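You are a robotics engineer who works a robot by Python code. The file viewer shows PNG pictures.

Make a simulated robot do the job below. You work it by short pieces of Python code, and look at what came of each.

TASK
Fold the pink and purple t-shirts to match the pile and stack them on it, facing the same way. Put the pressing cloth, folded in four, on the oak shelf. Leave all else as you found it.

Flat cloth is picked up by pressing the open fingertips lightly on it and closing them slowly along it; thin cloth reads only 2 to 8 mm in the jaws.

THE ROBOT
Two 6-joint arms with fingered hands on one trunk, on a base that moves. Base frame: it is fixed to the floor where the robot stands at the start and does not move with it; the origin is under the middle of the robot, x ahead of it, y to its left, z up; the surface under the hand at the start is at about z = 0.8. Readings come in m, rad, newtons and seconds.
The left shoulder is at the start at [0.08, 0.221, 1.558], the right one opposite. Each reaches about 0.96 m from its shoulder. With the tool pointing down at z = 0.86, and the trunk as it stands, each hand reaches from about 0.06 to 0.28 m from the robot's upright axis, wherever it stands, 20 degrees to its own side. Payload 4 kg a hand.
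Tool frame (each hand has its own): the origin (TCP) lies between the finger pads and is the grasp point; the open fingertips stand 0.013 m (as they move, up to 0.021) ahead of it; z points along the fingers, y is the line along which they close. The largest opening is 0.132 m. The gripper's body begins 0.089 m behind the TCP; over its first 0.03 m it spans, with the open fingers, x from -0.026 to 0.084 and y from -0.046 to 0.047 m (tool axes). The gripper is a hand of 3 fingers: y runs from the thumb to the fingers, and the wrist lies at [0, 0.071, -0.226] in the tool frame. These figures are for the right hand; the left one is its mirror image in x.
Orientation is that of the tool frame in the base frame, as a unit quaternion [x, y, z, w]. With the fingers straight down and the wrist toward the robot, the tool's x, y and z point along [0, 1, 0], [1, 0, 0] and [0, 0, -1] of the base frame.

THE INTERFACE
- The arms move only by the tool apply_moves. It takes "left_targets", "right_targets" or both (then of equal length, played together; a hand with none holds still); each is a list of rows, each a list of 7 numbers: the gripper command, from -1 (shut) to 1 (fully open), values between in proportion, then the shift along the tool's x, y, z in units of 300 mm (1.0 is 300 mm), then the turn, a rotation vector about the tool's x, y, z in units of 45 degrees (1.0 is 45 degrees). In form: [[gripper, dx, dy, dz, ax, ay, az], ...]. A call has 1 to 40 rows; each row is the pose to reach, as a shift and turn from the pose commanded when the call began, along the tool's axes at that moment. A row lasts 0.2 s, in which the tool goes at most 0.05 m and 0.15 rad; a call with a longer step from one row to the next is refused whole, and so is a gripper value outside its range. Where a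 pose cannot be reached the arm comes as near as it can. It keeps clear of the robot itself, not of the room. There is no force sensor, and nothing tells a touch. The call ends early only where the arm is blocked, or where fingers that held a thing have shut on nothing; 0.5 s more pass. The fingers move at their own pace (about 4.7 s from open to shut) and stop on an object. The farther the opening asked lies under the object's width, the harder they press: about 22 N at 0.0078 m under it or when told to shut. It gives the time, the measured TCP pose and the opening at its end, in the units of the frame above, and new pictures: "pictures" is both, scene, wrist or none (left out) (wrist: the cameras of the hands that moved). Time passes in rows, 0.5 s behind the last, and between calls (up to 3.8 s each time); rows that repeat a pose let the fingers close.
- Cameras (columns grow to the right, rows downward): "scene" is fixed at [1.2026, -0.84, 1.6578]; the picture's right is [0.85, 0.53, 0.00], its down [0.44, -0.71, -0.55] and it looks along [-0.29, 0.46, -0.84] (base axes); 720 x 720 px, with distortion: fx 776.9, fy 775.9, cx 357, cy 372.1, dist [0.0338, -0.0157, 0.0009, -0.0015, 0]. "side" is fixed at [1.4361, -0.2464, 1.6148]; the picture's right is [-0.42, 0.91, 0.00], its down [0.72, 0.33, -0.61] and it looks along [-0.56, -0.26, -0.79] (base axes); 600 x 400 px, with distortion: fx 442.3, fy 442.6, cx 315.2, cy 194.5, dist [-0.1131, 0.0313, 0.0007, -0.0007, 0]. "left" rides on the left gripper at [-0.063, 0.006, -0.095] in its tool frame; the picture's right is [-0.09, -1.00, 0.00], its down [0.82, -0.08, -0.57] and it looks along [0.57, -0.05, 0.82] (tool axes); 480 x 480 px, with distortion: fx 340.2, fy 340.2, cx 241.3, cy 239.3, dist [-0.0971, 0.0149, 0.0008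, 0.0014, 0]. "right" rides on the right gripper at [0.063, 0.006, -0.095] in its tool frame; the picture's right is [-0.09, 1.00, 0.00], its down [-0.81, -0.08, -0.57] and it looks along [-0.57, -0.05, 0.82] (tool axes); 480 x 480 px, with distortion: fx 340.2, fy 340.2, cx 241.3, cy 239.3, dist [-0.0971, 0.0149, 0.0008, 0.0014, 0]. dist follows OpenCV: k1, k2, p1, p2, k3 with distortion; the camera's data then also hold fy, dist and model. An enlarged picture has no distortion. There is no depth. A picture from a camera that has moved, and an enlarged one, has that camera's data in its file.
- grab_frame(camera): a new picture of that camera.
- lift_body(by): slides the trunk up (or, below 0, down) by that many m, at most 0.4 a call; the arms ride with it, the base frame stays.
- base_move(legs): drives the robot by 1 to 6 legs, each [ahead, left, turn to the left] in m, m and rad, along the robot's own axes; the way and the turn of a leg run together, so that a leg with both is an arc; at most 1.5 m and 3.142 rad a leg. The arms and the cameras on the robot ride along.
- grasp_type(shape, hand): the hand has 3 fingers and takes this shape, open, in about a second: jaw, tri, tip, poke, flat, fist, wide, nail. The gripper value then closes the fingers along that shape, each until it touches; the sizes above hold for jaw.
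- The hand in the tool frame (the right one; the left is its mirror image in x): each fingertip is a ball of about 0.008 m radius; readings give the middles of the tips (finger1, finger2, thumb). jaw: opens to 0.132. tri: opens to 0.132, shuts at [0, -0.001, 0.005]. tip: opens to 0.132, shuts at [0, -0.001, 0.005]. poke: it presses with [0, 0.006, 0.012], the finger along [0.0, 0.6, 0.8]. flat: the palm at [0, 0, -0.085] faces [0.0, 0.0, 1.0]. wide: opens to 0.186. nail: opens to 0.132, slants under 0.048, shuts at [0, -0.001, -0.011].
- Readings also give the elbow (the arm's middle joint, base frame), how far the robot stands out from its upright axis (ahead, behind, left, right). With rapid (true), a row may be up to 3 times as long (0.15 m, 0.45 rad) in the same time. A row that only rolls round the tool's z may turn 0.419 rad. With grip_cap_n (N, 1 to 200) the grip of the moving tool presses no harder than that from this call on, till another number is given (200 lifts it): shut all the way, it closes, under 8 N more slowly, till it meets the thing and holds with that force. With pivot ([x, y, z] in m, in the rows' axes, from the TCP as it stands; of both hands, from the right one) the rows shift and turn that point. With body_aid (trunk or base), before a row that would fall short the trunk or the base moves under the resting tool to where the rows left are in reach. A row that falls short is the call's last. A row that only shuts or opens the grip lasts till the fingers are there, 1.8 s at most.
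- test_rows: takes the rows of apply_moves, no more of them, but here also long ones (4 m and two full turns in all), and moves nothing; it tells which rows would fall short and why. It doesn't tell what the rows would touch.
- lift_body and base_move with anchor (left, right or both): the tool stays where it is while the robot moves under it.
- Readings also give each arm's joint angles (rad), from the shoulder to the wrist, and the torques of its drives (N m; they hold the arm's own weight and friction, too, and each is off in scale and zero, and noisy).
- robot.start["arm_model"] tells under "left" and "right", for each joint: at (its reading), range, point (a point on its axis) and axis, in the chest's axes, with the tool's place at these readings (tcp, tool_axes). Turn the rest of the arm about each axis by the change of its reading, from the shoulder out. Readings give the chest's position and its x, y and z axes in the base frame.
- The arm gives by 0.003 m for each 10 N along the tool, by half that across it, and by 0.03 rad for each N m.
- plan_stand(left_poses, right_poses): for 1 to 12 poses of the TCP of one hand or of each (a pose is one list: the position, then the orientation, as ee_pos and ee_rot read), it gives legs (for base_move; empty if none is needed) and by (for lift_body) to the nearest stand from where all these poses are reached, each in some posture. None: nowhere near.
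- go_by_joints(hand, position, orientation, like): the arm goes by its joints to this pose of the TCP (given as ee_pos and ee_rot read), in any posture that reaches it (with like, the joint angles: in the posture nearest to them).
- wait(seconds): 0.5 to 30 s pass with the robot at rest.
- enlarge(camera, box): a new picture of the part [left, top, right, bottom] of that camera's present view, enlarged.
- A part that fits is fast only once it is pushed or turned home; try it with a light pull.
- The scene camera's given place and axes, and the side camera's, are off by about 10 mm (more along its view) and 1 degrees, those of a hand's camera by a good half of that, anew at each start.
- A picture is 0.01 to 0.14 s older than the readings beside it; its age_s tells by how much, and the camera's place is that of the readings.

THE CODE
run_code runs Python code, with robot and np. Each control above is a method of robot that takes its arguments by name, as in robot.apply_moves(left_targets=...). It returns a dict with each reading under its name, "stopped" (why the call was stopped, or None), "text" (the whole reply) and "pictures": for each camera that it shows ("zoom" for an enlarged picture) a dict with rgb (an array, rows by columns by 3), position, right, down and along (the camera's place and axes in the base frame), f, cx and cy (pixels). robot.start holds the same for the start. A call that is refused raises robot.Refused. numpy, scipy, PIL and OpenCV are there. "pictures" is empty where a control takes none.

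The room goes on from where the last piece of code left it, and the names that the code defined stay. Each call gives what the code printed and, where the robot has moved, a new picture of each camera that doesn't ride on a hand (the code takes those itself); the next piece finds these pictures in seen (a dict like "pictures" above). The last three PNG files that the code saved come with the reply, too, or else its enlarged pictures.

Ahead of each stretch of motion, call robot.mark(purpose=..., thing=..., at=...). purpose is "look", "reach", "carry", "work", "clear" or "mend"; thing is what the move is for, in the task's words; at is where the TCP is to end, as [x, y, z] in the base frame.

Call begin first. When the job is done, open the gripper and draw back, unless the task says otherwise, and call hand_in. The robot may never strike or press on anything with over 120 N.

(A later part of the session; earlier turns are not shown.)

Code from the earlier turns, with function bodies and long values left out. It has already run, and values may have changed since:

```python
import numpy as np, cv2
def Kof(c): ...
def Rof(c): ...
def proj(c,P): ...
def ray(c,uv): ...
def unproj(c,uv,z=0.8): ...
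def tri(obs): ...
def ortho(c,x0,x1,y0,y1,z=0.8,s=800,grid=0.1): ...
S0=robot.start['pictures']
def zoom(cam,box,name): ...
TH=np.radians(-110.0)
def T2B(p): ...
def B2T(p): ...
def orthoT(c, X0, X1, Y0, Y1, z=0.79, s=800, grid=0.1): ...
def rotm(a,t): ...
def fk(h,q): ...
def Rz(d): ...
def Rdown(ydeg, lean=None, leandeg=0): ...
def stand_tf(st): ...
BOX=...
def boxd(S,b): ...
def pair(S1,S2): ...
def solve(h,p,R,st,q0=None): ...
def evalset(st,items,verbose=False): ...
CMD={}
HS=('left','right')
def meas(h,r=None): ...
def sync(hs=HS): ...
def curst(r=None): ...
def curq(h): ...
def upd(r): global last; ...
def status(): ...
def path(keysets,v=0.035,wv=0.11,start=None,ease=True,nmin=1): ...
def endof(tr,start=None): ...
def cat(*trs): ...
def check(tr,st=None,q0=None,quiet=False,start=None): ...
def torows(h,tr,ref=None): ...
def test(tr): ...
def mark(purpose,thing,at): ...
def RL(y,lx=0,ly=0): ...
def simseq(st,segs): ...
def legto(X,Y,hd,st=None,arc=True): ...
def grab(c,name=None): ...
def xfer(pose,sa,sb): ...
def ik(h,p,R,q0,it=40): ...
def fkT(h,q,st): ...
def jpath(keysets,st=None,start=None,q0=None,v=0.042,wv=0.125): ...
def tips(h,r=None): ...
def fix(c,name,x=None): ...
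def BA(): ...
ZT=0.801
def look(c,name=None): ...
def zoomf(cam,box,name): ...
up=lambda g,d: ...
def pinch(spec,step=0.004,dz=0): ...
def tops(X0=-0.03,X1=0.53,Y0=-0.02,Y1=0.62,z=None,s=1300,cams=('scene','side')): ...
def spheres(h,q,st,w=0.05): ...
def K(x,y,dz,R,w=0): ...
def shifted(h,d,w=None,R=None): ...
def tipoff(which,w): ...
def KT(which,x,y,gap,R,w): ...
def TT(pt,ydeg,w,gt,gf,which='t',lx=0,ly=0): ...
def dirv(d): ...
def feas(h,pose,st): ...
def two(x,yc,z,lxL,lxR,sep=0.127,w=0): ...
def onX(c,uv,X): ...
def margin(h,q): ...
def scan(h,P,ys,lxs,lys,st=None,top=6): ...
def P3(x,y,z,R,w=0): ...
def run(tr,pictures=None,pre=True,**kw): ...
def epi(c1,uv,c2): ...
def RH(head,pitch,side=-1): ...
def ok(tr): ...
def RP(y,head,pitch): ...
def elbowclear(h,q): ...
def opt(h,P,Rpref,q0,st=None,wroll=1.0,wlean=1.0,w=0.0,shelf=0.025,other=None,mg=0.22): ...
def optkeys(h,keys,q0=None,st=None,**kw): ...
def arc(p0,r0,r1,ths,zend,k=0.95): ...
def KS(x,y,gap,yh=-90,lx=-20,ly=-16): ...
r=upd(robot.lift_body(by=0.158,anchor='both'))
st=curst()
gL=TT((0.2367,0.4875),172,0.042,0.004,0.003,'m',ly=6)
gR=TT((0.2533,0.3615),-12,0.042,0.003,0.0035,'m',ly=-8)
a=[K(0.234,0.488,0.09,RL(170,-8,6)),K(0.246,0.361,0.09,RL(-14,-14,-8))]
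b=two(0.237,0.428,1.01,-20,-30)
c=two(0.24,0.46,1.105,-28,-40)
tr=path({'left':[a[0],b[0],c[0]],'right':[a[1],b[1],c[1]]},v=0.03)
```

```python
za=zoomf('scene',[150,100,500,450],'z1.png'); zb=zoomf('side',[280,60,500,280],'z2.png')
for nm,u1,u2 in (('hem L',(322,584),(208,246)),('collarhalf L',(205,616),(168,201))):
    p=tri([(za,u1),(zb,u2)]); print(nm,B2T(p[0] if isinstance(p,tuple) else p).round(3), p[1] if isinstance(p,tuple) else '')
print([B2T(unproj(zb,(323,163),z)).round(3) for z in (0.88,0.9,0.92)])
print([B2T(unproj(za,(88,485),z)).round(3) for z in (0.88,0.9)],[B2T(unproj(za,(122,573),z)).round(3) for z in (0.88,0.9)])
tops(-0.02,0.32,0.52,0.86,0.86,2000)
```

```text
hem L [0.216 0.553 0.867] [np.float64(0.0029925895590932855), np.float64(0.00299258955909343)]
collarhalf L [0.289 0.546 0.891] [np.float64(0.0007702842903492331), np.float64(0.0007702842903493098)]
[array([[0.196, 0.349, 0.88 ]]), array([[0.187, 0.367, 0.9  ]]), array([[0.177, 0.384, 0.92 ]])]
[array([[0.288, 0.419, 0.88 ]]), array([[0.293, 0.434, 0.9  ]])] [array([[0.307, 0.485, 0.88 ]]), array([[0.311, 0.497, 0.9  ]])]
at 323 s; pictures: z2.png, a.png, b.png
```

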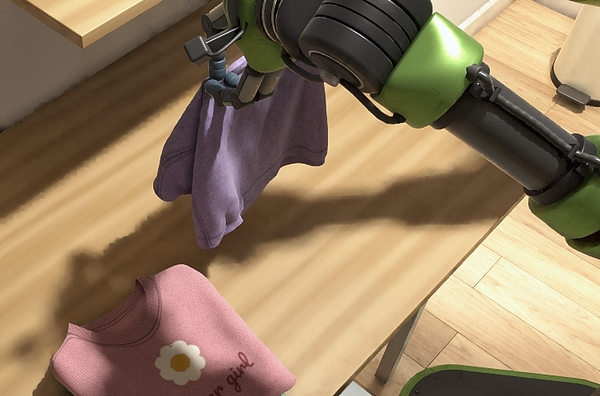

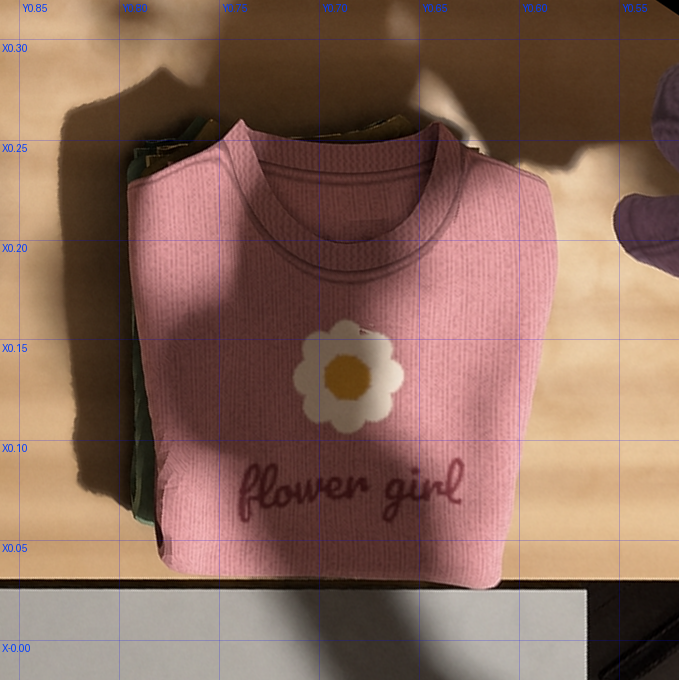

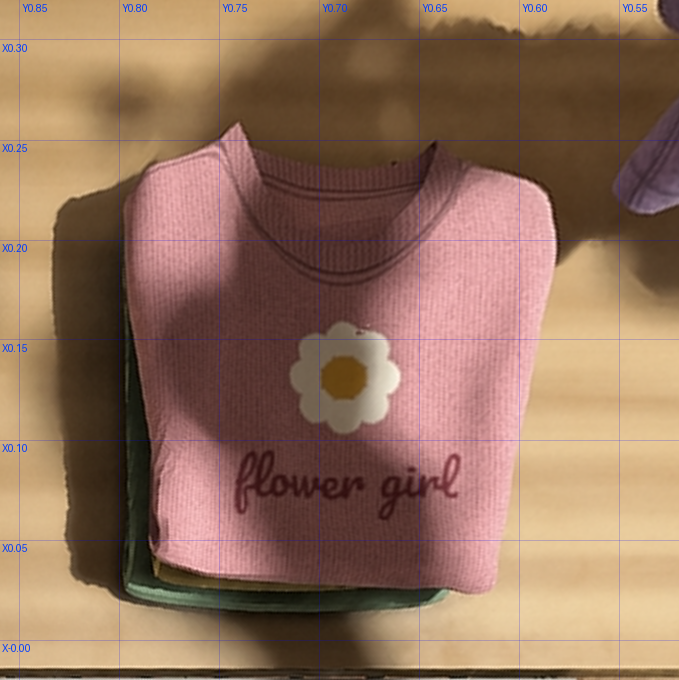

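```python
print(list(S0.keys()))
ims=[]
for cam in ('scene','side'):
    c=dict(S0[cam])
    try: c=fix(c,cam)
    except Exception as e: print(e)
    ims.append(orthoT(c,-0.02,0.32,0.52,0.86,z=0.832,s=2000,grid=0.05))
ims[0].save('a.png'); ims[1].save('b.png')
zoomf('scene',[290,320,560,590],'z1.png')
```

```text
['scene', 'right', 'left', 'side']
at 323 s; pictures: a.png, b.png, z1.png
```

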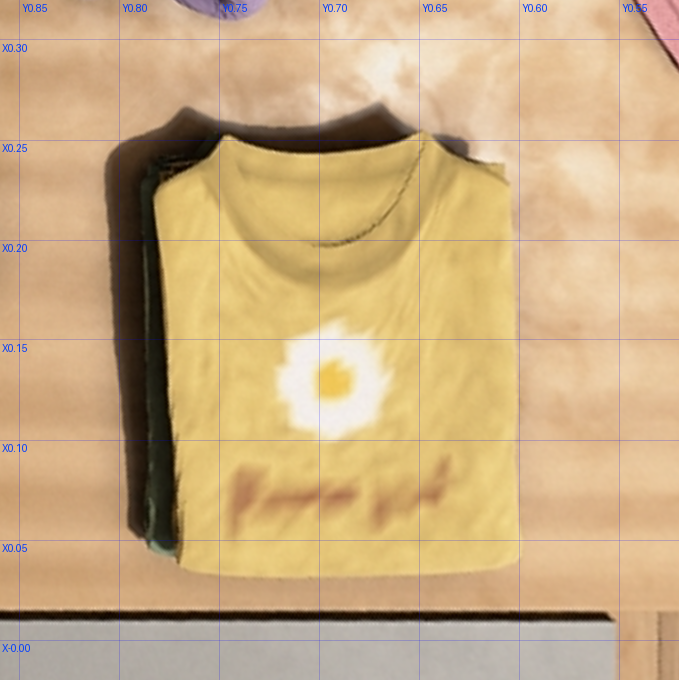

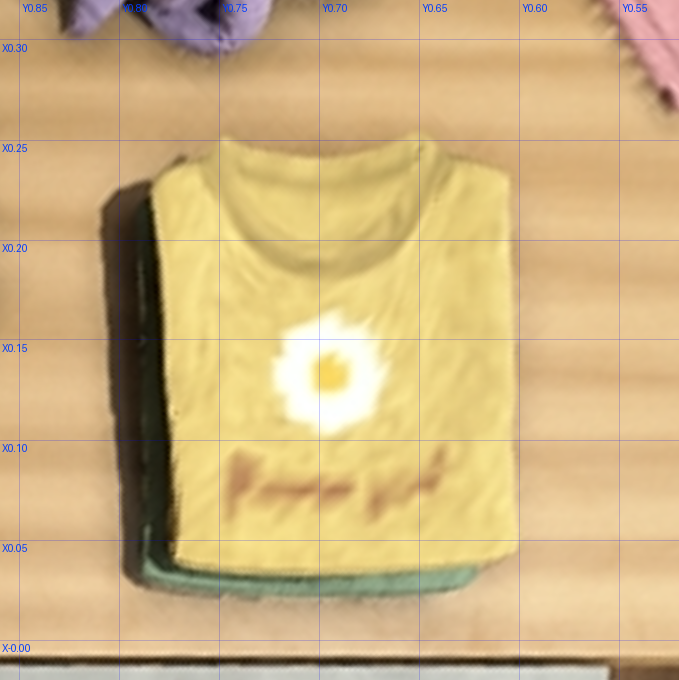

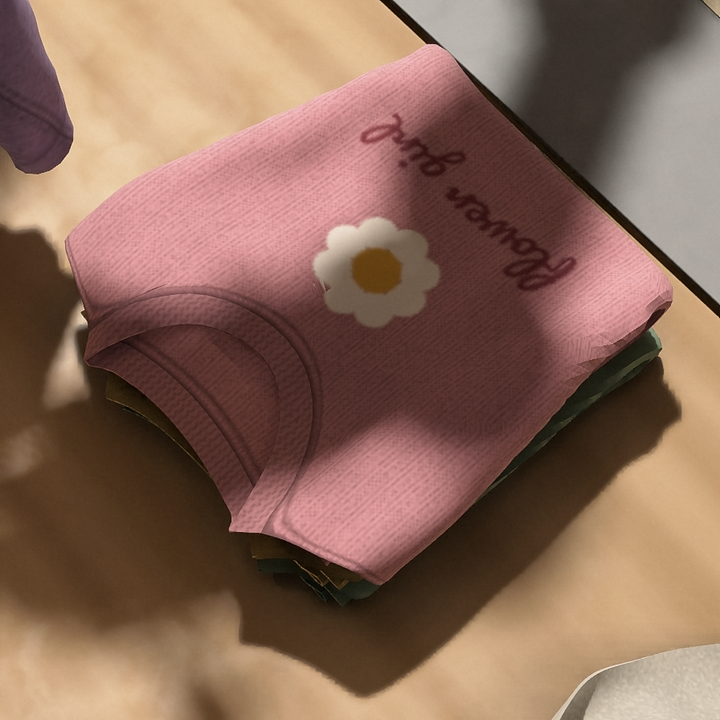

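```python
Yc=0.693; sp=0.129
ks=[two(0.245,0.55,1.135,-32,-44,sp),two(0.28,0.66,1.135,-32,-42,sp),two(0.288,Yc,1.112,-30,-38,sp),two(0.245,Yc,1.072,-26,-34,sp),two(0.165,Yc,1.003,-20,-28,sp),two(0.09,Yc,0.94,-18,-24,sp),two(0.038,Yc,0.896,-18,-24,sp)]
tr=path({'left':[k[0] for k in ks],'right':[k[1] for k in ks]},v=0.028)
if ok(tr):
    run(tr); status()
    tops(-0.02,0.32,0.52,0.86,0.885,2000)
```

```text
n 23 err 0.000(0,left) shelf 0.054(9,right) pair 0.023(0,) wall 0.295(21,left) table 0.092(22,right) lim 0.077(1,r4) dq 0.156(9,right)
left pos [0.0373 0.7572 0.8961] err [-0.7 -0.3  0.1] rot err 0.3 w 0.0057 q [ 0.38  0.22  1.25  1.03 -1.28  1.64]
right pos [0.0377 0.6285 0.8974] err [-0.3  0.   1.4] rot err 0.3 w 0.0048 q [-0.78  0.44  1.05  0.32 -1.22  1.58]
stand [-0.267  0.18  36.661  1.517] t 329.4
at 329 s; pictures: scene, side, a.png, b.png
```

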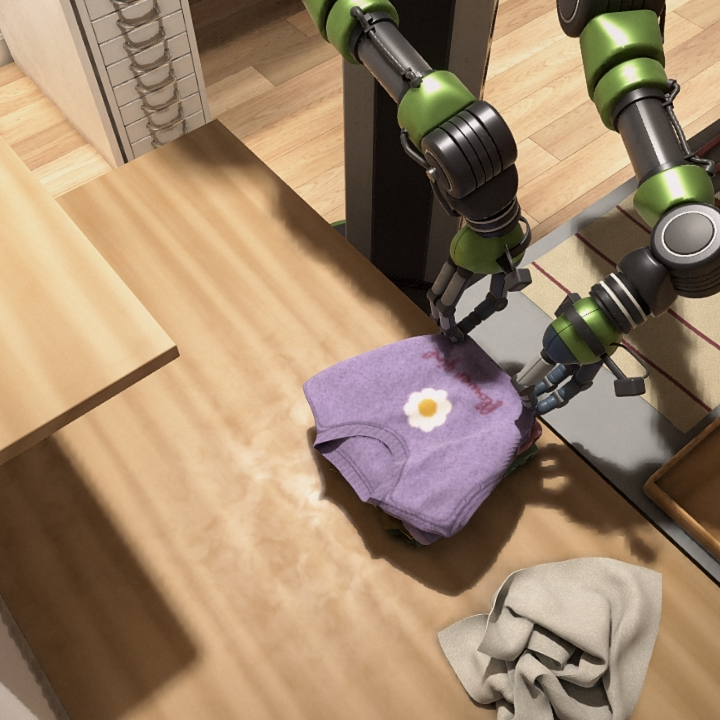

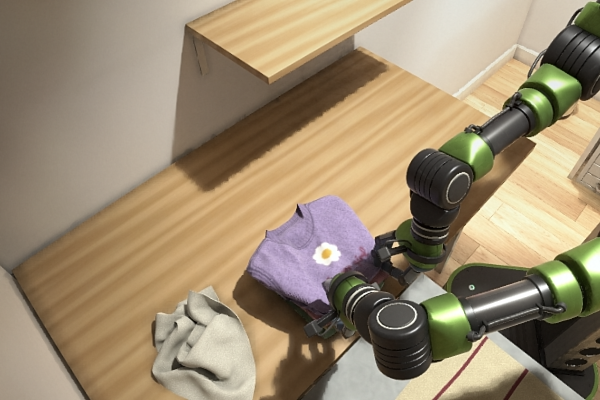

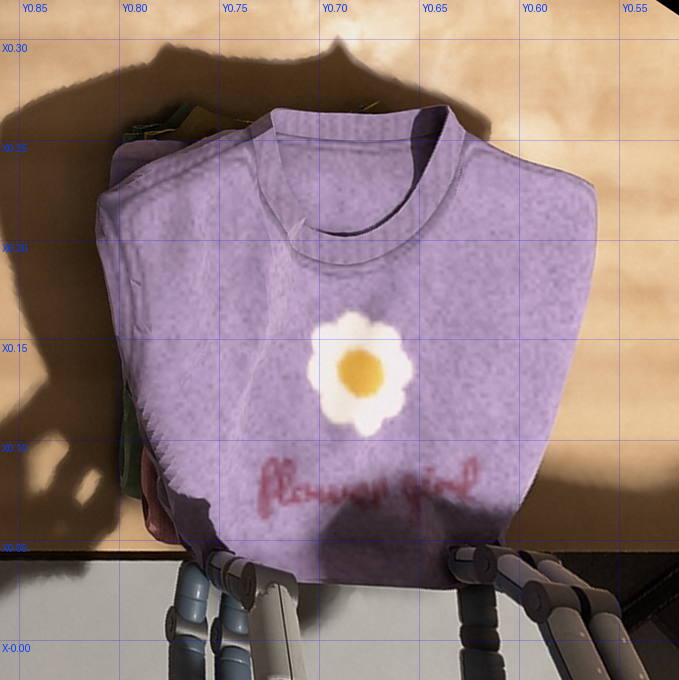

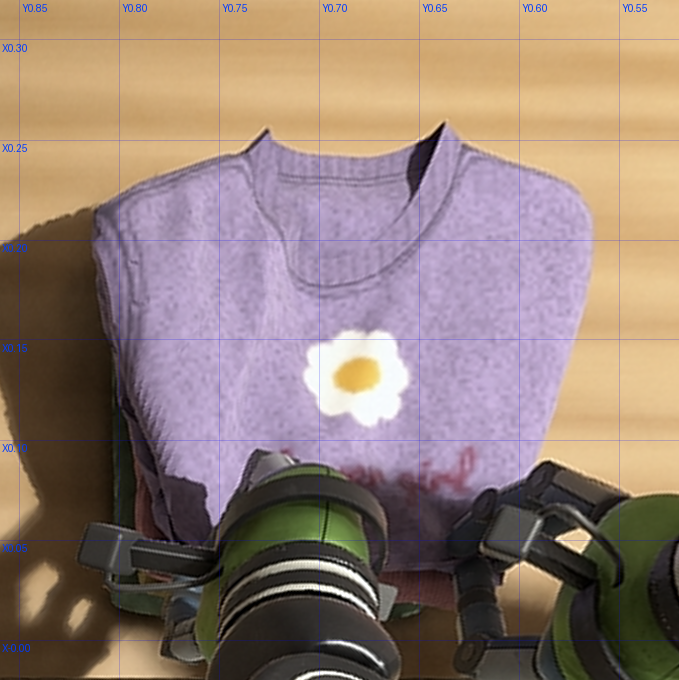

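```python
print(B2T([0,0,0]).round(3),np.degrees(-TH))
def pr2(xc,y,z,sep=0.13,lyL=0,lyR=0,lx=0,w=0,yL=85,yR=-95):
    return P3(xc+sep/2,y,z,RL(yL,lx+5,lyL),w),P3(xc-sep/2,y,z,RL(yR,lx-8,lyR),w)
def evalpair(L,R,st):
    ql,el=solve('left',L[0],L[1],st); qr,er=solve('right',R[0],R[1],st)
    if el>1e-3 or er>1e-3: return 'X'+('l' if el>1e-3 else '')+('r' if er>1e-3 else '')
    Sl=spheres('left',ql,st,L[2]); Sr=spheres('right',qr,st,R[2])
    return '%.2f,%.2f,p%d,s%d,e%d'%(margin('left',ql),margin('right',qr),pair(Sl,Sr)*1000,min(boxd(Sl,BOX['shelf']),boxd(Sr,BOX['shelf']))*1000,min(elbowclear('left',ql),elbowclear('right',qr))*1000)
xc=0.19
poses=[pr2(xc,0.08,1.04,lyL=15,lyR=-10,lx=-20),pr2(xc,0.32,0.83),pr2(xc,0.12,0.815,sep=0.2,w=0.03),pr2(xc,0.32,1.0,lyL=10,lyR=-10,lx=-15),pr2(xc,0.51,0.83,lyL=20,lyR=10),pr2(xc,0.12,0.82,lyL=-8,lyR=-8,w=0.045)]
for st in [(-0.28,0.18,0,1.52),(-0.28,0.18,10,1.52),(-0.28,0.18,0,1.44),(-0.28,0.18,10,1.44),(-0.33,0.18,10,1.48),(-0.267,0.18,20,1.52)]:
    print(st,[evalpair(*p,st) for p in poses])
```

```text
[ 0.104 -0.441  0.   ] 110.0
(-0.28, 0.18, 0, 1.52) ['0.70,0.29,p40,s51,e96', '0.53,0.85,p24,s43,e97', 'Xl', '0.28,0.66,p34,s36,e105', 'Xlr', '0.41,0.89,p24,s44,e102']
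(-0.28, 0.18, 10, 1.52) ['0.72,0.22,p40,s51,e58', '0.62,0.79,p24,s43,e103', 'Xl', '0.33,0.57,p34,s36,e118', 'Xlr', 'Xl']
(-0.28, 0.18, 0, 1.44) ['0.54,0.10,p40,s51,e95', '0.33,0.71,p24,s43,e96', '0.71,0.69,p93,s27,e114', '0.15,0.48,p22,s36,e99', '0.06,0.40,p-31,s80,e136', '0.65,0.74,p24,s44,e101']
(-0.28, 0.18, 10, 1.44) ['0.57,0.02,p40,s51,e63', '0.38,0.66,p24,s43,e103', '0.18,0.61,p92,s27,e106', '0.19,0.38,p28,s36,e110', '0.18,0.33,p0,s80,e140', '0.67,0.68,p24,s44,e88']
(-0.33, 0.18, 10, 1.48) ['0.66,0.22,p40,s51,e71', '0.45,0.83,p24,s43,e111', 'Xl', '0.30,0.56,p34,s36,e105', 'Xl', 'Xl']
(-0.267, 0.18, 20, 1.52) ['0.73,0.16,p40,s51,e-17', '0.18,0.71,p23,s43,e107', 'Xl', '0.35,0.46,p34,s36,e135', 'Xl', 'Xl']
at 329 s; pictures: none, as the robot has not moved
```

```python
import io,contextlib
def opt2(L,R,st,qL=None,qR=None):
    qL=solve('left',L[0],L[1],st)[0] if qL is None else qL; qR=solve('right',R[0],R[1],st)[0] if qR is None else qR
    buf=io.StringIO()
    with contextlib.redirect_stdout(buf):
        a,qL,dL=opt('left',L[0],L[1],qL,st,w=L[2],shelf=0.02)
        b,qR,dR=opt('right',R[0],R[1],qR,st,w=R[2],shelf=0.02,other=spheres('left',qL,st,L[2]))
        a,qL,dL=opt('left',L[0],L[1],qL,st,w=L[2],shelf=0.02,other=spheres('right',qR,st,R[2]))
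    return a,b,qL,qR,dL,dR,buf.getvalue()
poses2=poses+[two(0.05,0.693,1.11,-20,-30),two(0.225,0.693,0.90,-10,-10)]
for st in [(-0.275,0.2,4,1.46),(-0.275,0.2,12,1.44),(-0.275,0.2,18,1.42),(-0.275,0.2,12,1.38)]:
    out=[]
    for p in poses2:
        a,b,qL,qR,dL,dR,m=opt2(*p,st); out.append('%d/%d%s'%(dL,dR,'!' if m else ''))
    print(st,out)
```

```text
(-0.275, 0.2, 4, 1.46) ['0/13', '0/0', '0/0', '0/0', '8/11', '0/0', '4/3', '0/32']
(-0.275, 0.2, 12, 1.44) ['0/27', '0/0', '3/0', '0/0', '2/1', '0/0', '2/3', '0/15']
(-0.275, 0.2, 18, 1.42) ['0/49', '0/0', '5/0', '0/2', '0/4', '0/0', '1/9', '0/6']
(-0.275, 0.2, 12, 1.38) ['0/40', '0/0', '0/0', '6/5', '16/20', '0/0', '7/12', '0/8']
at 329 s; pictures: none, as the robot has not moved
```

```python
def PR(x,y,z,ang,sep=0.129,lL=(0,0),lR=(0,0),w=0,yL=168,yR=-14):
    d=np.r_[dirv(90+ang),0]*sep/2; c=np.array([x,y,z])
    return (c+d,RL(yL+ang,*lL),w),(c-d,RL(yR+ang,*lR),w)
def optpair(keys,st=None,q0=None):
    st=st or curst(); qL,qR=(curq('left'),curq('right')) if q0 is None else (q0['left'],q0['right']); out={'left':[],'right':[]}; dv=[]
    for L,R in keys:
        a,b,qL,qR,dL,dR,m=opt2(L,R,st,qL,qR); out['left'].append(a); out['right'].append(b); dv.append('%d/%d%s'%(dL,dR,'!' if m else ''))
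    print('dev',dv,qL.round(2),qR.round(2)); return out
ks=[two(0.075,Yc,0.945,-18,-24,sp),two(0.15,Yc,1.025,-21,-29,sp),two(0.215,Yc,1.105,-28,-38,sp),PR(0.21,0.64,1.15,-8,lL=(-32,3),lR=(-42,-10)),PR(0.17,0.54,1.145,-28,lL=(-34,3),lR=(-42,-15)),PR(0.14,0.45,1.11,-48,lL=(-32,5),lR=(-40,-18))]
tr=path(optpair(ks),v=0.032)
if ok(tr):
    mark('mend','purple t-shirt, back to the table',(0.125,0.325,0.828)); run(tr); status()
    zoomf('scene',[290,320,560,590],'z1.png')
```

```text
dev ['0/0', '0/0', '0/0', '0/0', '0/0', '0/6'] [-0.22  0.14  1.91  0.98 -1.45  1.7 ] [-0.79 -0.3   2.35 -0.21 -1.12  2.26]
n 20 err 0.000(19,left) shelf 0.121(8,right) pair 0.025(8,) wall 0.295(1,left) table 0.098(0,right) lim 0.218(19,r2) dq 0.177(10,right)
left pos [0.1877 0.4933 1.111 ] err [-0.2  0.1  1. ] rot err 0.3 w 0.0059 q [-0.22  0.14  1.92  0.99 -1.46  1.71]
right pos [0.0924 0.4057 1.1101] err [ 0.4 -1.2  0.1] rot err 0.3 w 0.0046 q [-0.8  -0.31  2.35 -0.21 -1.12  2.26]
stand [-0.267  0.18  36.661  1.517] t 334.9
at 335 s; pictures: scene, side, z1.png
```

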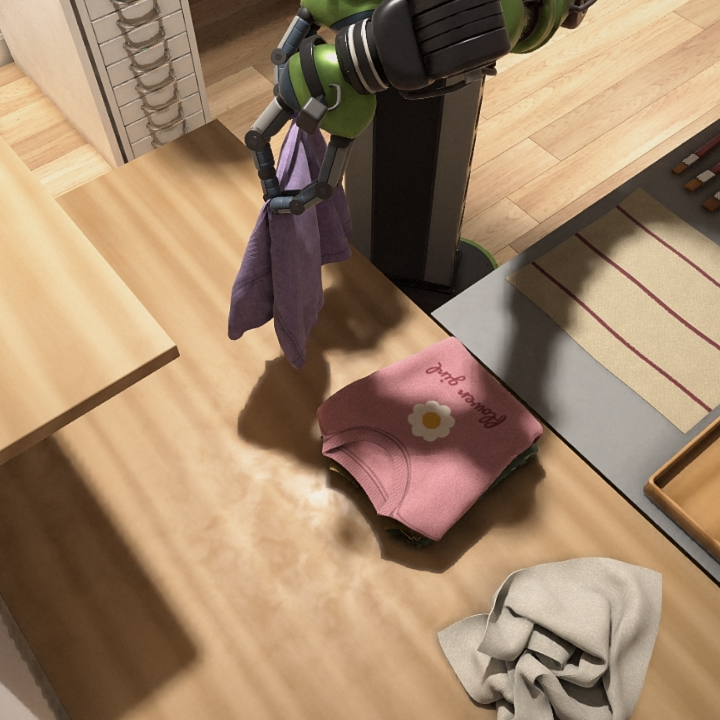

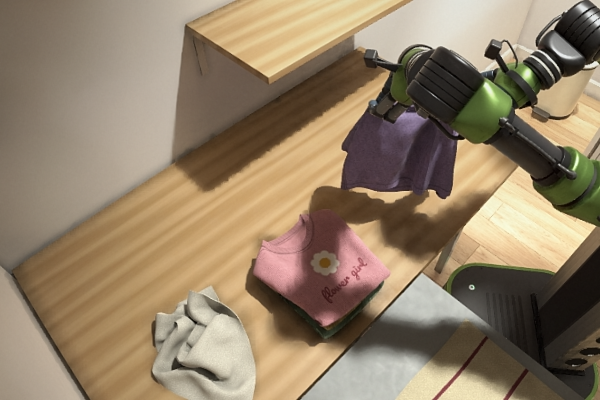

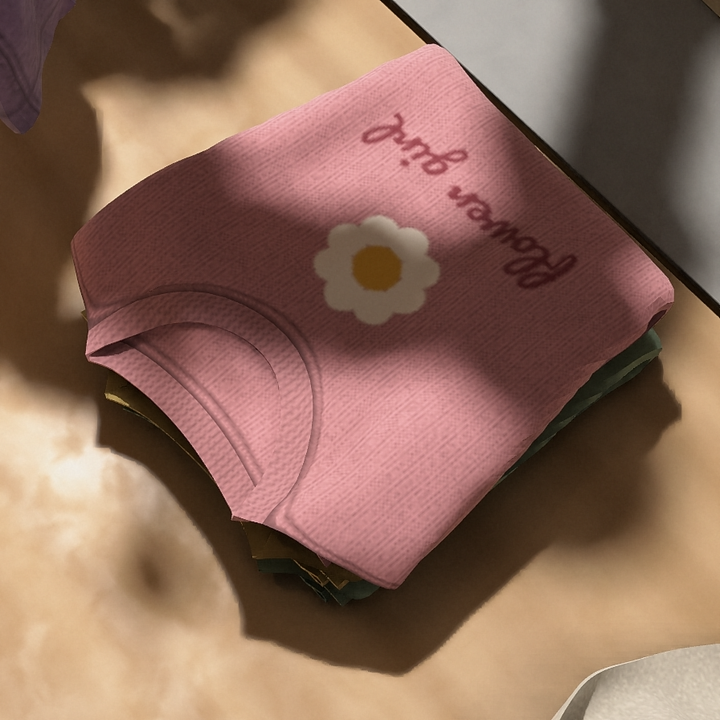

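```python
st1=(-0.277,0.195,11,curst()[3])
for h in HS:
    S=spheres(h,curq(h),st1,0); print(h,fkT(h,curq(h),st1)[0].round(3),'shelf',boxd(S,BOX['shelf']).round(3),'elbow',(stand_tf(st1)[0]@fk(h,curq(h))[2][2]+stand_tf(st1)[1]).round(2))
r=upd(robot.base_move(legs=[legto(*st1[:3])])); print(r['stopped']); sync()
for h in HS: CMD[h]=(*CMD[h][:2],0)
status()
tops(-0.02,0.32,0.52,0.86,0.86,2000,cams=('scene',))
```

```text
left [0.268 0.281 1.114] shelf 0.081 elbow [-0.15  0.43  1.15]
right [0.144 0.243 1.112] shelf 0.204 elbow [-0.2  -0.07  1.15]
None
left pos [0.2677 0.2839 1.1101] err [0. 0. 0.] rot err 0.0 w 0.0059 q [-0.22  0.14  1.91  0.99 -1.46  1.7 ]
right pos [0.1439 0.2454 1.1101] err [0. 0. 0.] rot err 0.0 w 0.0046 q [-0.8  -0.31  2.35 -0.21 -1.12  2.26]
stand [-0.275  0.193 11.623  1.517] t 337.7
at 338 s; pictures: scene, side, a.png
```

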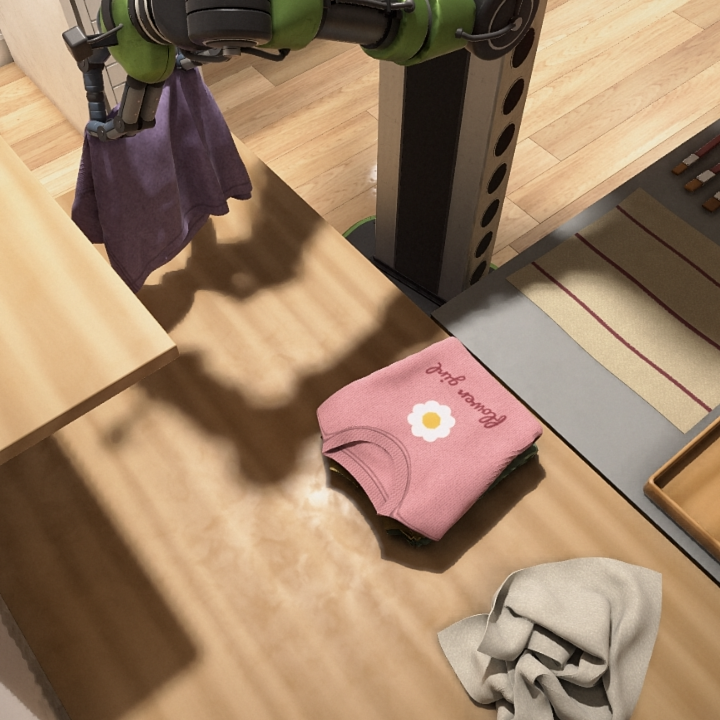

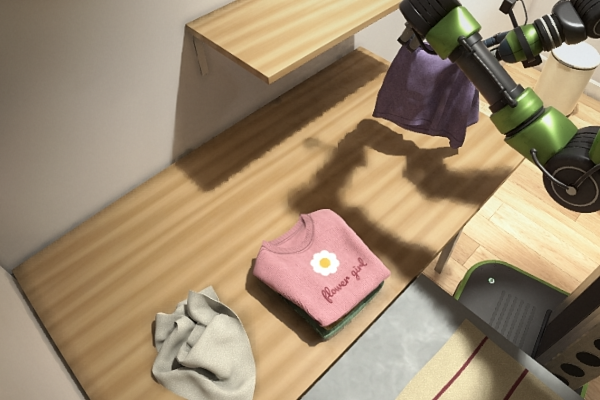

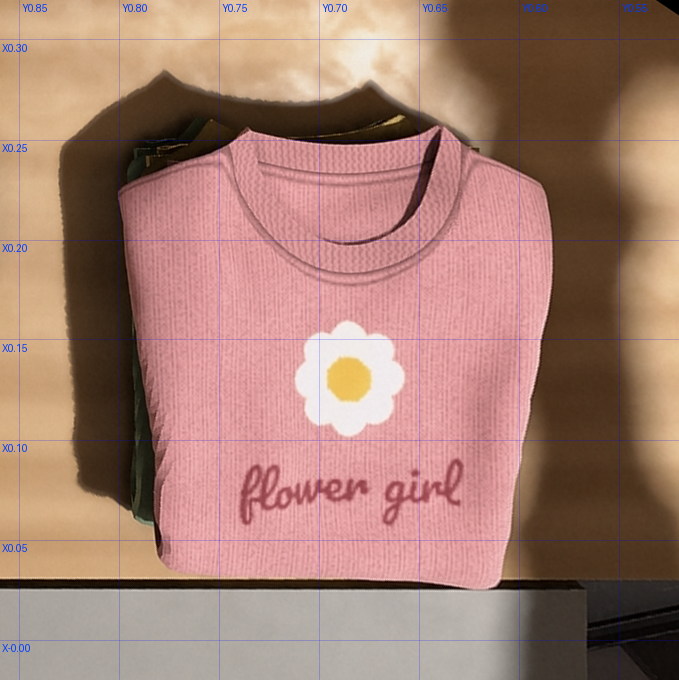

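```python
xc=0.19
ks=[PR(xc+0.01,0.17,1.095,-84,lL=(-26,14),lR=(-32,-12)),PR(xc,0.085,1.062,-90,lL=(-22,16),lR=(-26,-8)),PR(xc,0.115,1.02,-90,lL=(-16,14),lR=(-24,-8)),PR(xc,0.22,0.922,-90,lL=(-4,10),lR=(-16,-4)),PR(xc,0.325,0.829,-90,lL=(4,12),lR=(-9,6))]
tr=path(optpair(ks),v=0.032)
if ok(tr):
    run(tr); status()
    tops(0.0,0.42,0.0,0.60,ZT+0.012,1300)
```

```text
dev ['0/26', '0/30', '0/0', '0/0', '0/0'] [-0.18  0.62  0.44  0.89 -1.45  1.05] [-0.7  -0.02  1.44  0.17 -0.79  2.57]
n 24 err 0.000(21,left) shelf 0.039(15,left) pair 0.031(23,) wall 0.275(23,left) table 0.032(23,left) lim 0.179(2,r2) dq 0.424(9,right)
left pos [0.2539 0.3252 0.8284] err [-0.6  0.2 -0.6] rot err 0.2 w 0.0042 q [-0.18  0.59  0.5   0.88 -1.46  1.07]
right pos [0.1242 0.3253 0.8297] err [-1.3  0.3  0.7] rot err 0.4 w 0.0046 q [-0.7  -0.02  1.45  0.18 -0.79  2.56]
stand [-0.275  0.193 11.623  1.517] t 344.8
at 345 s; pictures: scene, side, a.png, b.png
```

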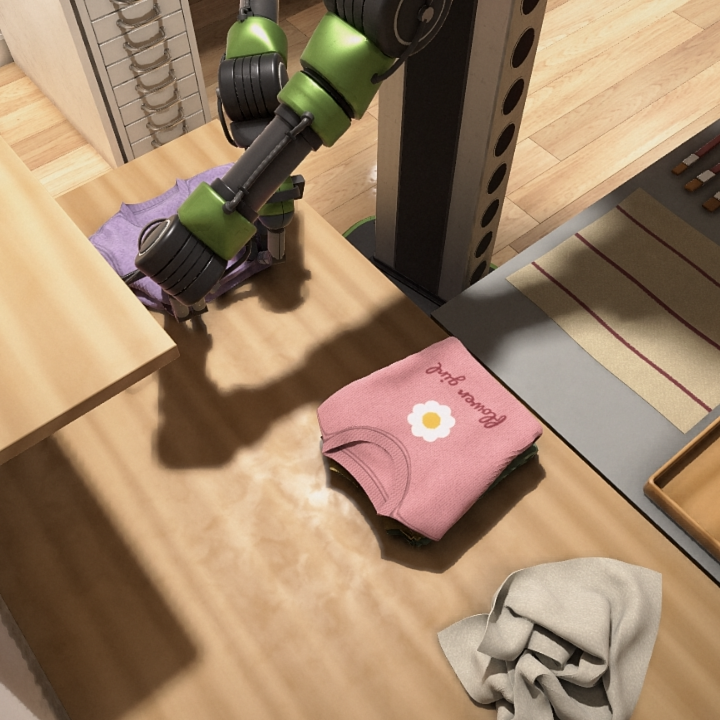

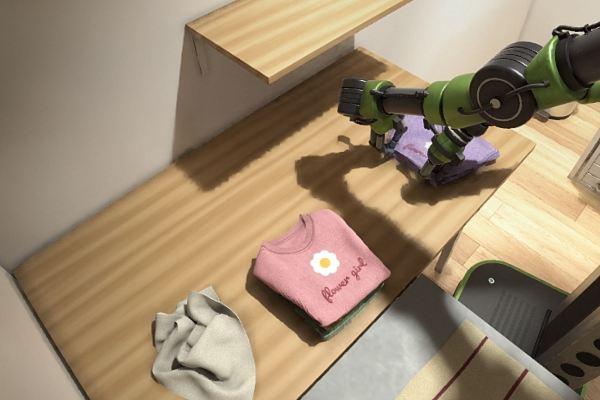

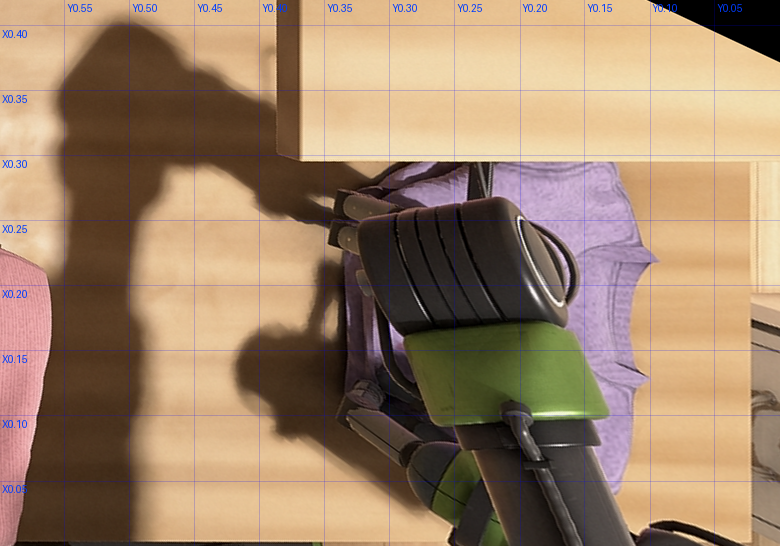

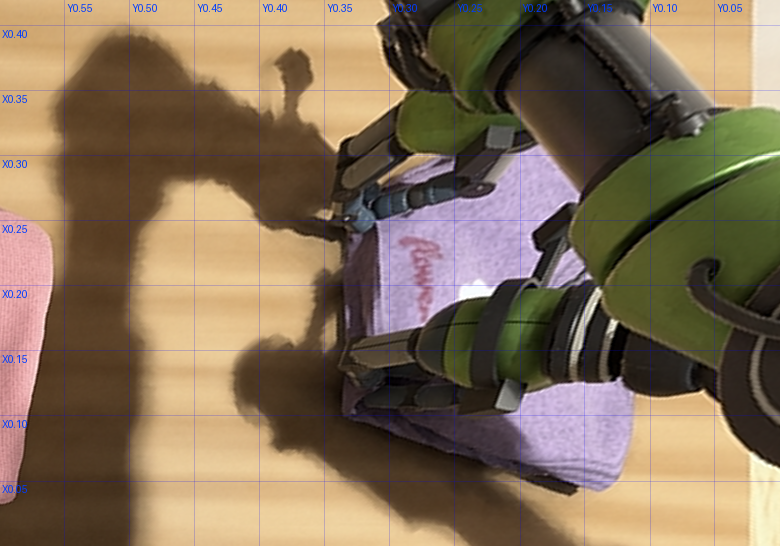

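```python
pl,Rl,_=CMD['left']; pr,Rr,_=CMD['right']
t2=path({'left':[(pl+np.array([0,0.01,0.002]),Rl,0.024)],'right':[(pr+np.array([0,0.01,0.002]),Rr,0.024)]},nmin=6,ease=False)
ks=optpair([((pl+np.array([0.003,0.016,0.035]),Rl,0.026),(pr+np.array([-0.003,0.016,0.035]),Rr,0.026)),
            (P3(0.275,0.26,0.94,RL(80,-6,10),0.03),P3(0.10,0.26,0.94,RL(-100,-10,-2),0.03)),
            (P3(0.285,0.15,0.965,RL(80,-8,10),0.03),P3(0.085,0.15,0.965,RL(-98,-10,-4),0.03))])
t3=path(ks,start=endof(t2),v=0.035)
if ok(cat(t2,t3)):
    mark('clear','purple t-shirt',tuple(ks['right'][0][0])); run(t2)
    mark('reach','purple t-shirt, shoulders',(0.085,0.14,0.82)); run(t3)
    r=upd(robot.lift_body(by=-0.075)); sync(); status()
    look('left','l.png'); look('right','r.png'); tops(0.0,0.42,0.0,0.50,ZT+0.012,1500,cams=('scene',))
```

```text
dev ['0/0', '0/0', '5/0'] [-0.53  0.38  1.27  0.81 -1.32  1.56] [-0.16 -0.48  2.2   0.65 -1.23  1.94]
n 16 err 0.000(15,left) shelf 0.020(14,left) pair 0.031(0,) wall 0.272(7,left) table 0.032(0,left) lim 0.368(7,r5) dq 0.215(8,left)
left pos [0.2848 0.1497 0.8903] err [0. 0. 0.] rot err 0.0 w 0.0286 q [-0.53  0.38  1.27  0.81 -1.32  1.56]
right pos [0.0849 0.1499 0.8904] err [0. 0. 0.] rot err 0.0 w 0.0292 q [-0.15 -0.48  2.2   0.65 -1.23  1.93]
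stand [-0.275  0.193 11.623  1.443] t 350.9
at 351 s; pictures: scene, side, l.png, r.png, a.png
```

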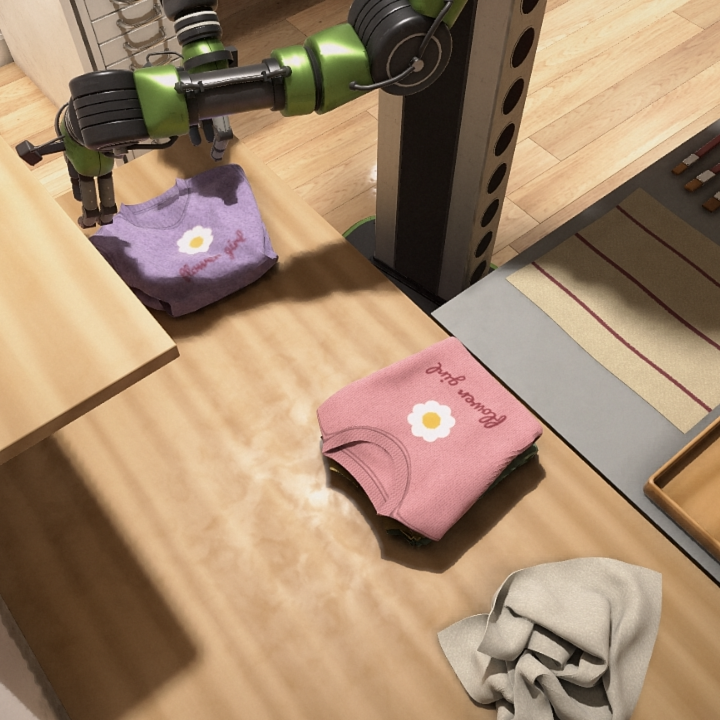

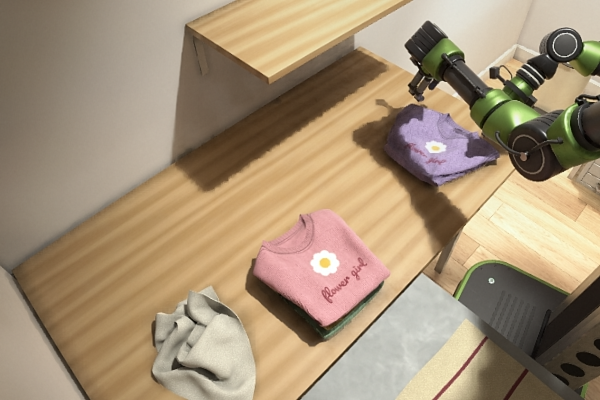

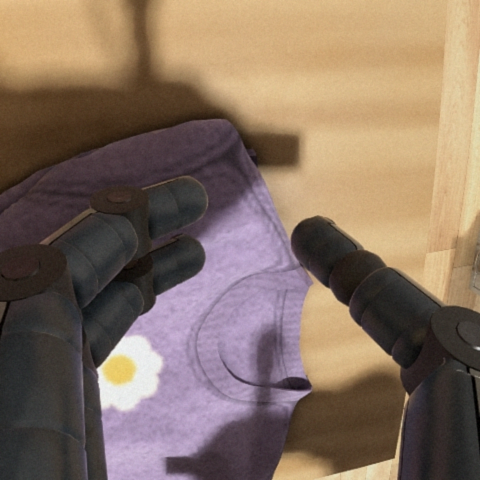

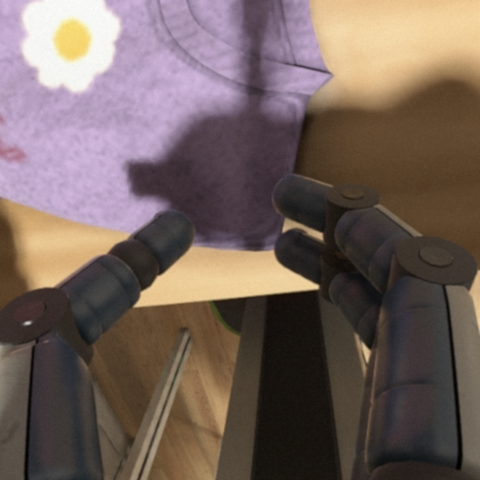

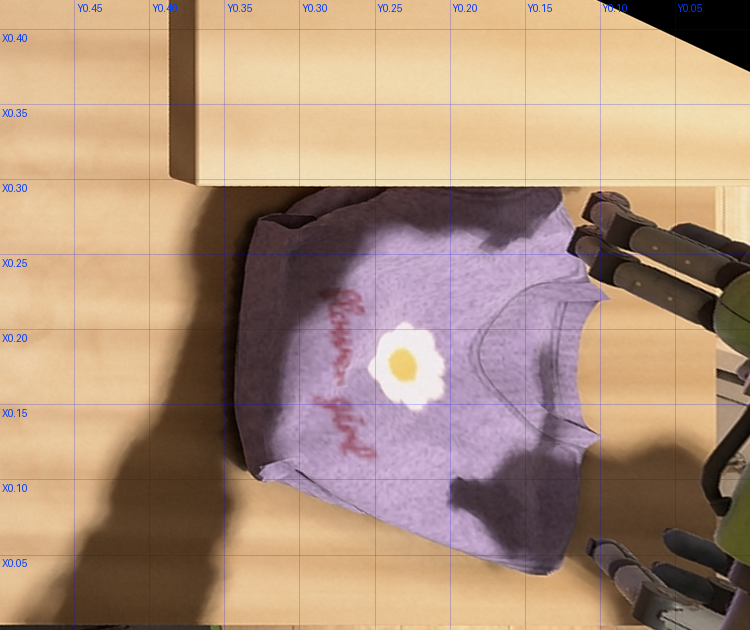

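```python
l=look('left'); r=look('right'); s=look('scene')
def T3(obs):
    p,e=tri(obs); return B2T(p).round(4).tolist(),np.round(e,4).tolist()
print('near tip',T3([(l,(312,388)),(r,(333,75)),(s,(177,179))]))
print('flower',T3([(l,(119,370)),(r,(72,40)),(s,(196,242))]))
print('near neck base',T3([(l,(297,402)),(r,(311,94))]))
za=zoomf('left',[180,90,380,290],'z1.png'); zb=zoomf('right',[200,30,400,230],'z2.png'); zc=zoomf('side',[375,90,505,195],'z3.png')
```

```text
near tip ([0.1296, 0.1007, 0.813], [0.0011, 0.0018, 0.0017])
flower ([0.1776, 0.231, 0.8137], [0.001, 0.0013, 0.0006])
near neck base ([0.1242, 0.1131, 0.8193], [0.001, 0.001])
at 351 s; pictures: z1.png, z2.png, z3.png
```

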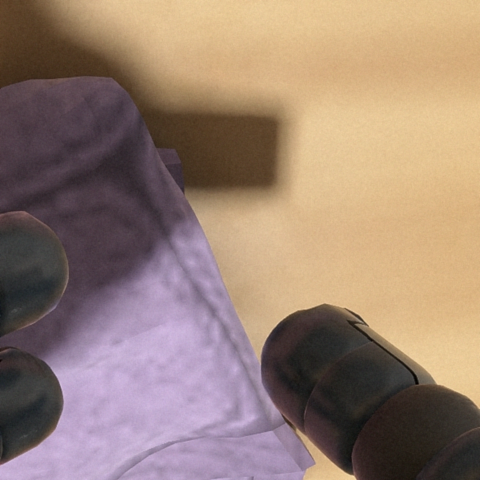

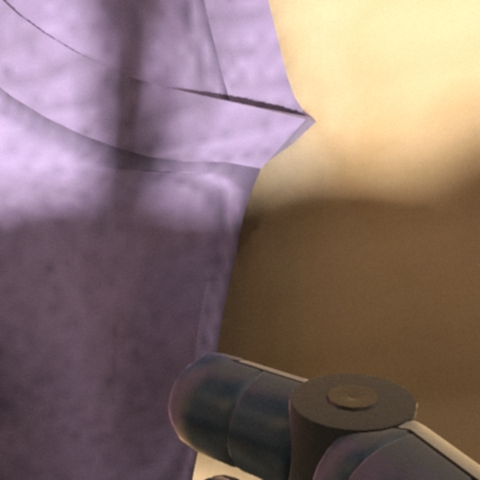

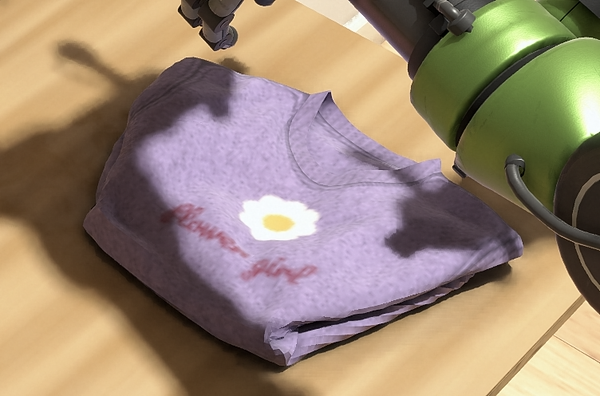

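```python
eR=B2T(unproj(r,(291,175),0.822))[0]; eL=B2T(unproj(l,(270,192),0.822))[0]; print(eR.round(3),eL.round(3))
yR,yL=-97,112
pRt=eR[:2]-dirv(yR)*0.028; pLf=eL[:2]+dirv(yL)*0.028
gR=TT(pRt,yR,0.026,0.012,0.0095,'t',lx=-3); gL=TT(pLf,yL,0.026,0.0105,0.012,'f',lx=-2)
print(gR[0],gL[0])
tr=path({'left':[up(gL,0.022),gL],'right':[up(gR,0.022),gR]},v=0.02)
if ok(tr):
    run(tr); status()
    run(pinch({'left':0.6,'right':-0.6}),grip_cap_n=14); status()
    look('left','l.png'); look('right','r.png')
```

```text
[0.086 0.128 0.822] [0.284 0.126 0.822]
[0.0866 0.1349 0.8246] [0.2811 0.1321 0.8249]
n 9 err 0.000(0,left) shelf 0.060(6,left) pair 0.061(3,) wall 0.262(8,left) table 0.035(8,left) lim 0.368(0,r2) dq 0.125(2,left)
left pos [0.2812 0.1318 0.8247] err [ 0.  -0.3 -0.2] rot err 0.2 w 0.0258 q [-0.66  0.52  0.92  0.47 -0.98  2.23]
right pos [0.0864 0.1349 0.8246] err [-0.2 -0.   0. ] rot err 0.3 w 0.026 q [-0.1  -0.4   1.98  0.66 -1.27  1.87]
stand [-0.275  0.193 11.623  1.442] t 353.1
left pos [0.2787 0.1378 0.8249] err [-0.  -0.4 -0. ] rot err 0.1 w 0.0 q [-0.65  0.5   0.96  0.47 -1.    2.23]
right pos [0.0876 0.1413 0.8242] err [ 0.2 -0.2 -0.4] rot err 0.4 w 0.0017 q [-0.12 -0.39  1.98  0.65 -1.25  1.9 ]
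stand [-0.275  0.193 11.623  1.442] t 356.5
at 357 s; pictures: scene, side, l.png, r.png
```

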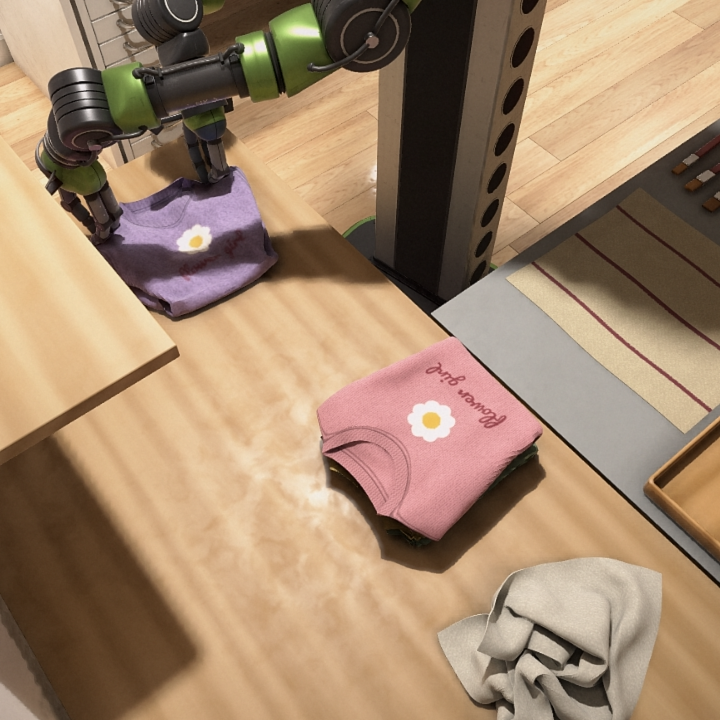

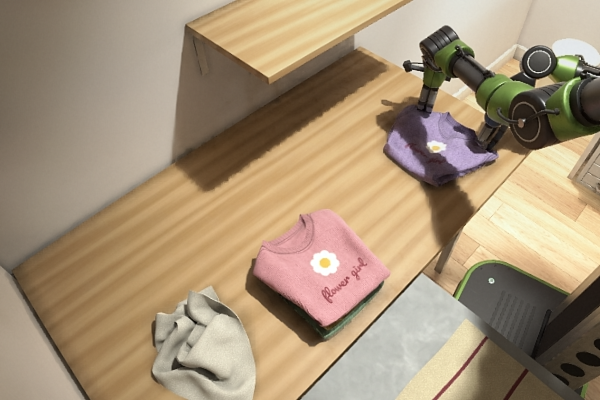

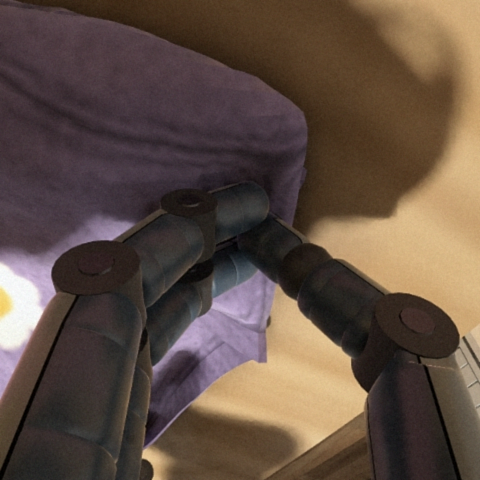

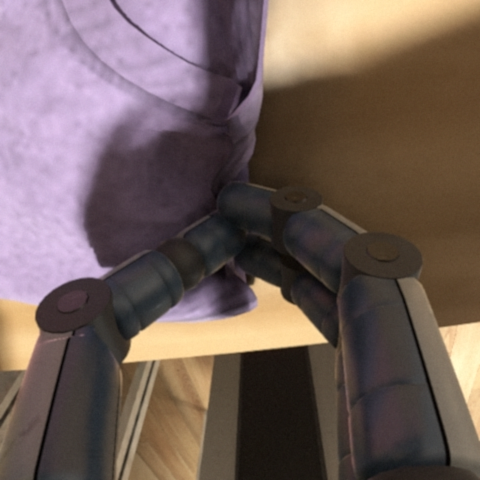

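```python
gR=TT(eR[:2]-dirv(yR)*0.032,yR,0.03,0.0065,0.006,'t',lx=-3); gL=TT(eL[:2]+dirv(yL)*0.032,yL,0.03,0.0065,0.0065,'f',lx=-2)
t1=path({'left':[up(gL,0.012)],'right':[up(gR,0.012)]},nmin=7,ease=False)
t2=path({'left':[gL],'right':[gR]},start=endof(t1),nmin=3)
tr=cat(t1,t2)
if ok(tr):
    mark('mend','purple t-shirt, shoulders',tuple(gR[0])); run(tr); status()
    look('left','l0.png')
    run(pinch({'left':0.6,'right':-0.6}),grip_cap_n=14); status()
    look('left','l.png'); look('right','r.png')
```

```text
n 10 err 0.000(9,left) shelf 0.069(6,left) pair 0.065(9,) wall 0.264(6,left) table 0.032(9,left) lim 0.561(6,r2) dq 0.018(9,left)
left pos [0.2808 0.134  0.8201] err [ 0.5 -0.1 -0.1] rot err 0.2 w 0.03 q [-0.65  0.5   0.94  0.51 -0.96  2.2 ]
right pos [0.0868 0.1373 0.8206] err [-0.   0.2  0.5] rot err 0.5 w 0.029 q [-0.14 -0.39  1.97  0.61 -1.25  1.92]
stand [-0.275  0.193 11.623  1.443] t 361.4
left pos [0.2779 0.141  0.8203] err [ 0.5 -0.4  0.1] rot err 0.2 w 0.0023 q [-0.64  0.48  0.98  0.51 -0.98  2.2 ]
right pos [0.0874 0.1447 0.8198] err [-0.4 -0.1 -0.3] rot err 0.5 w 0.0044 q [-0.17 -0.38  1.96  0.6  -1.24  1.95]
stand [-0.275  0.193 11.623  1.442] t 364.6
at 365 s; pictures: scene, side, l0.png, l.png, r.png
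```

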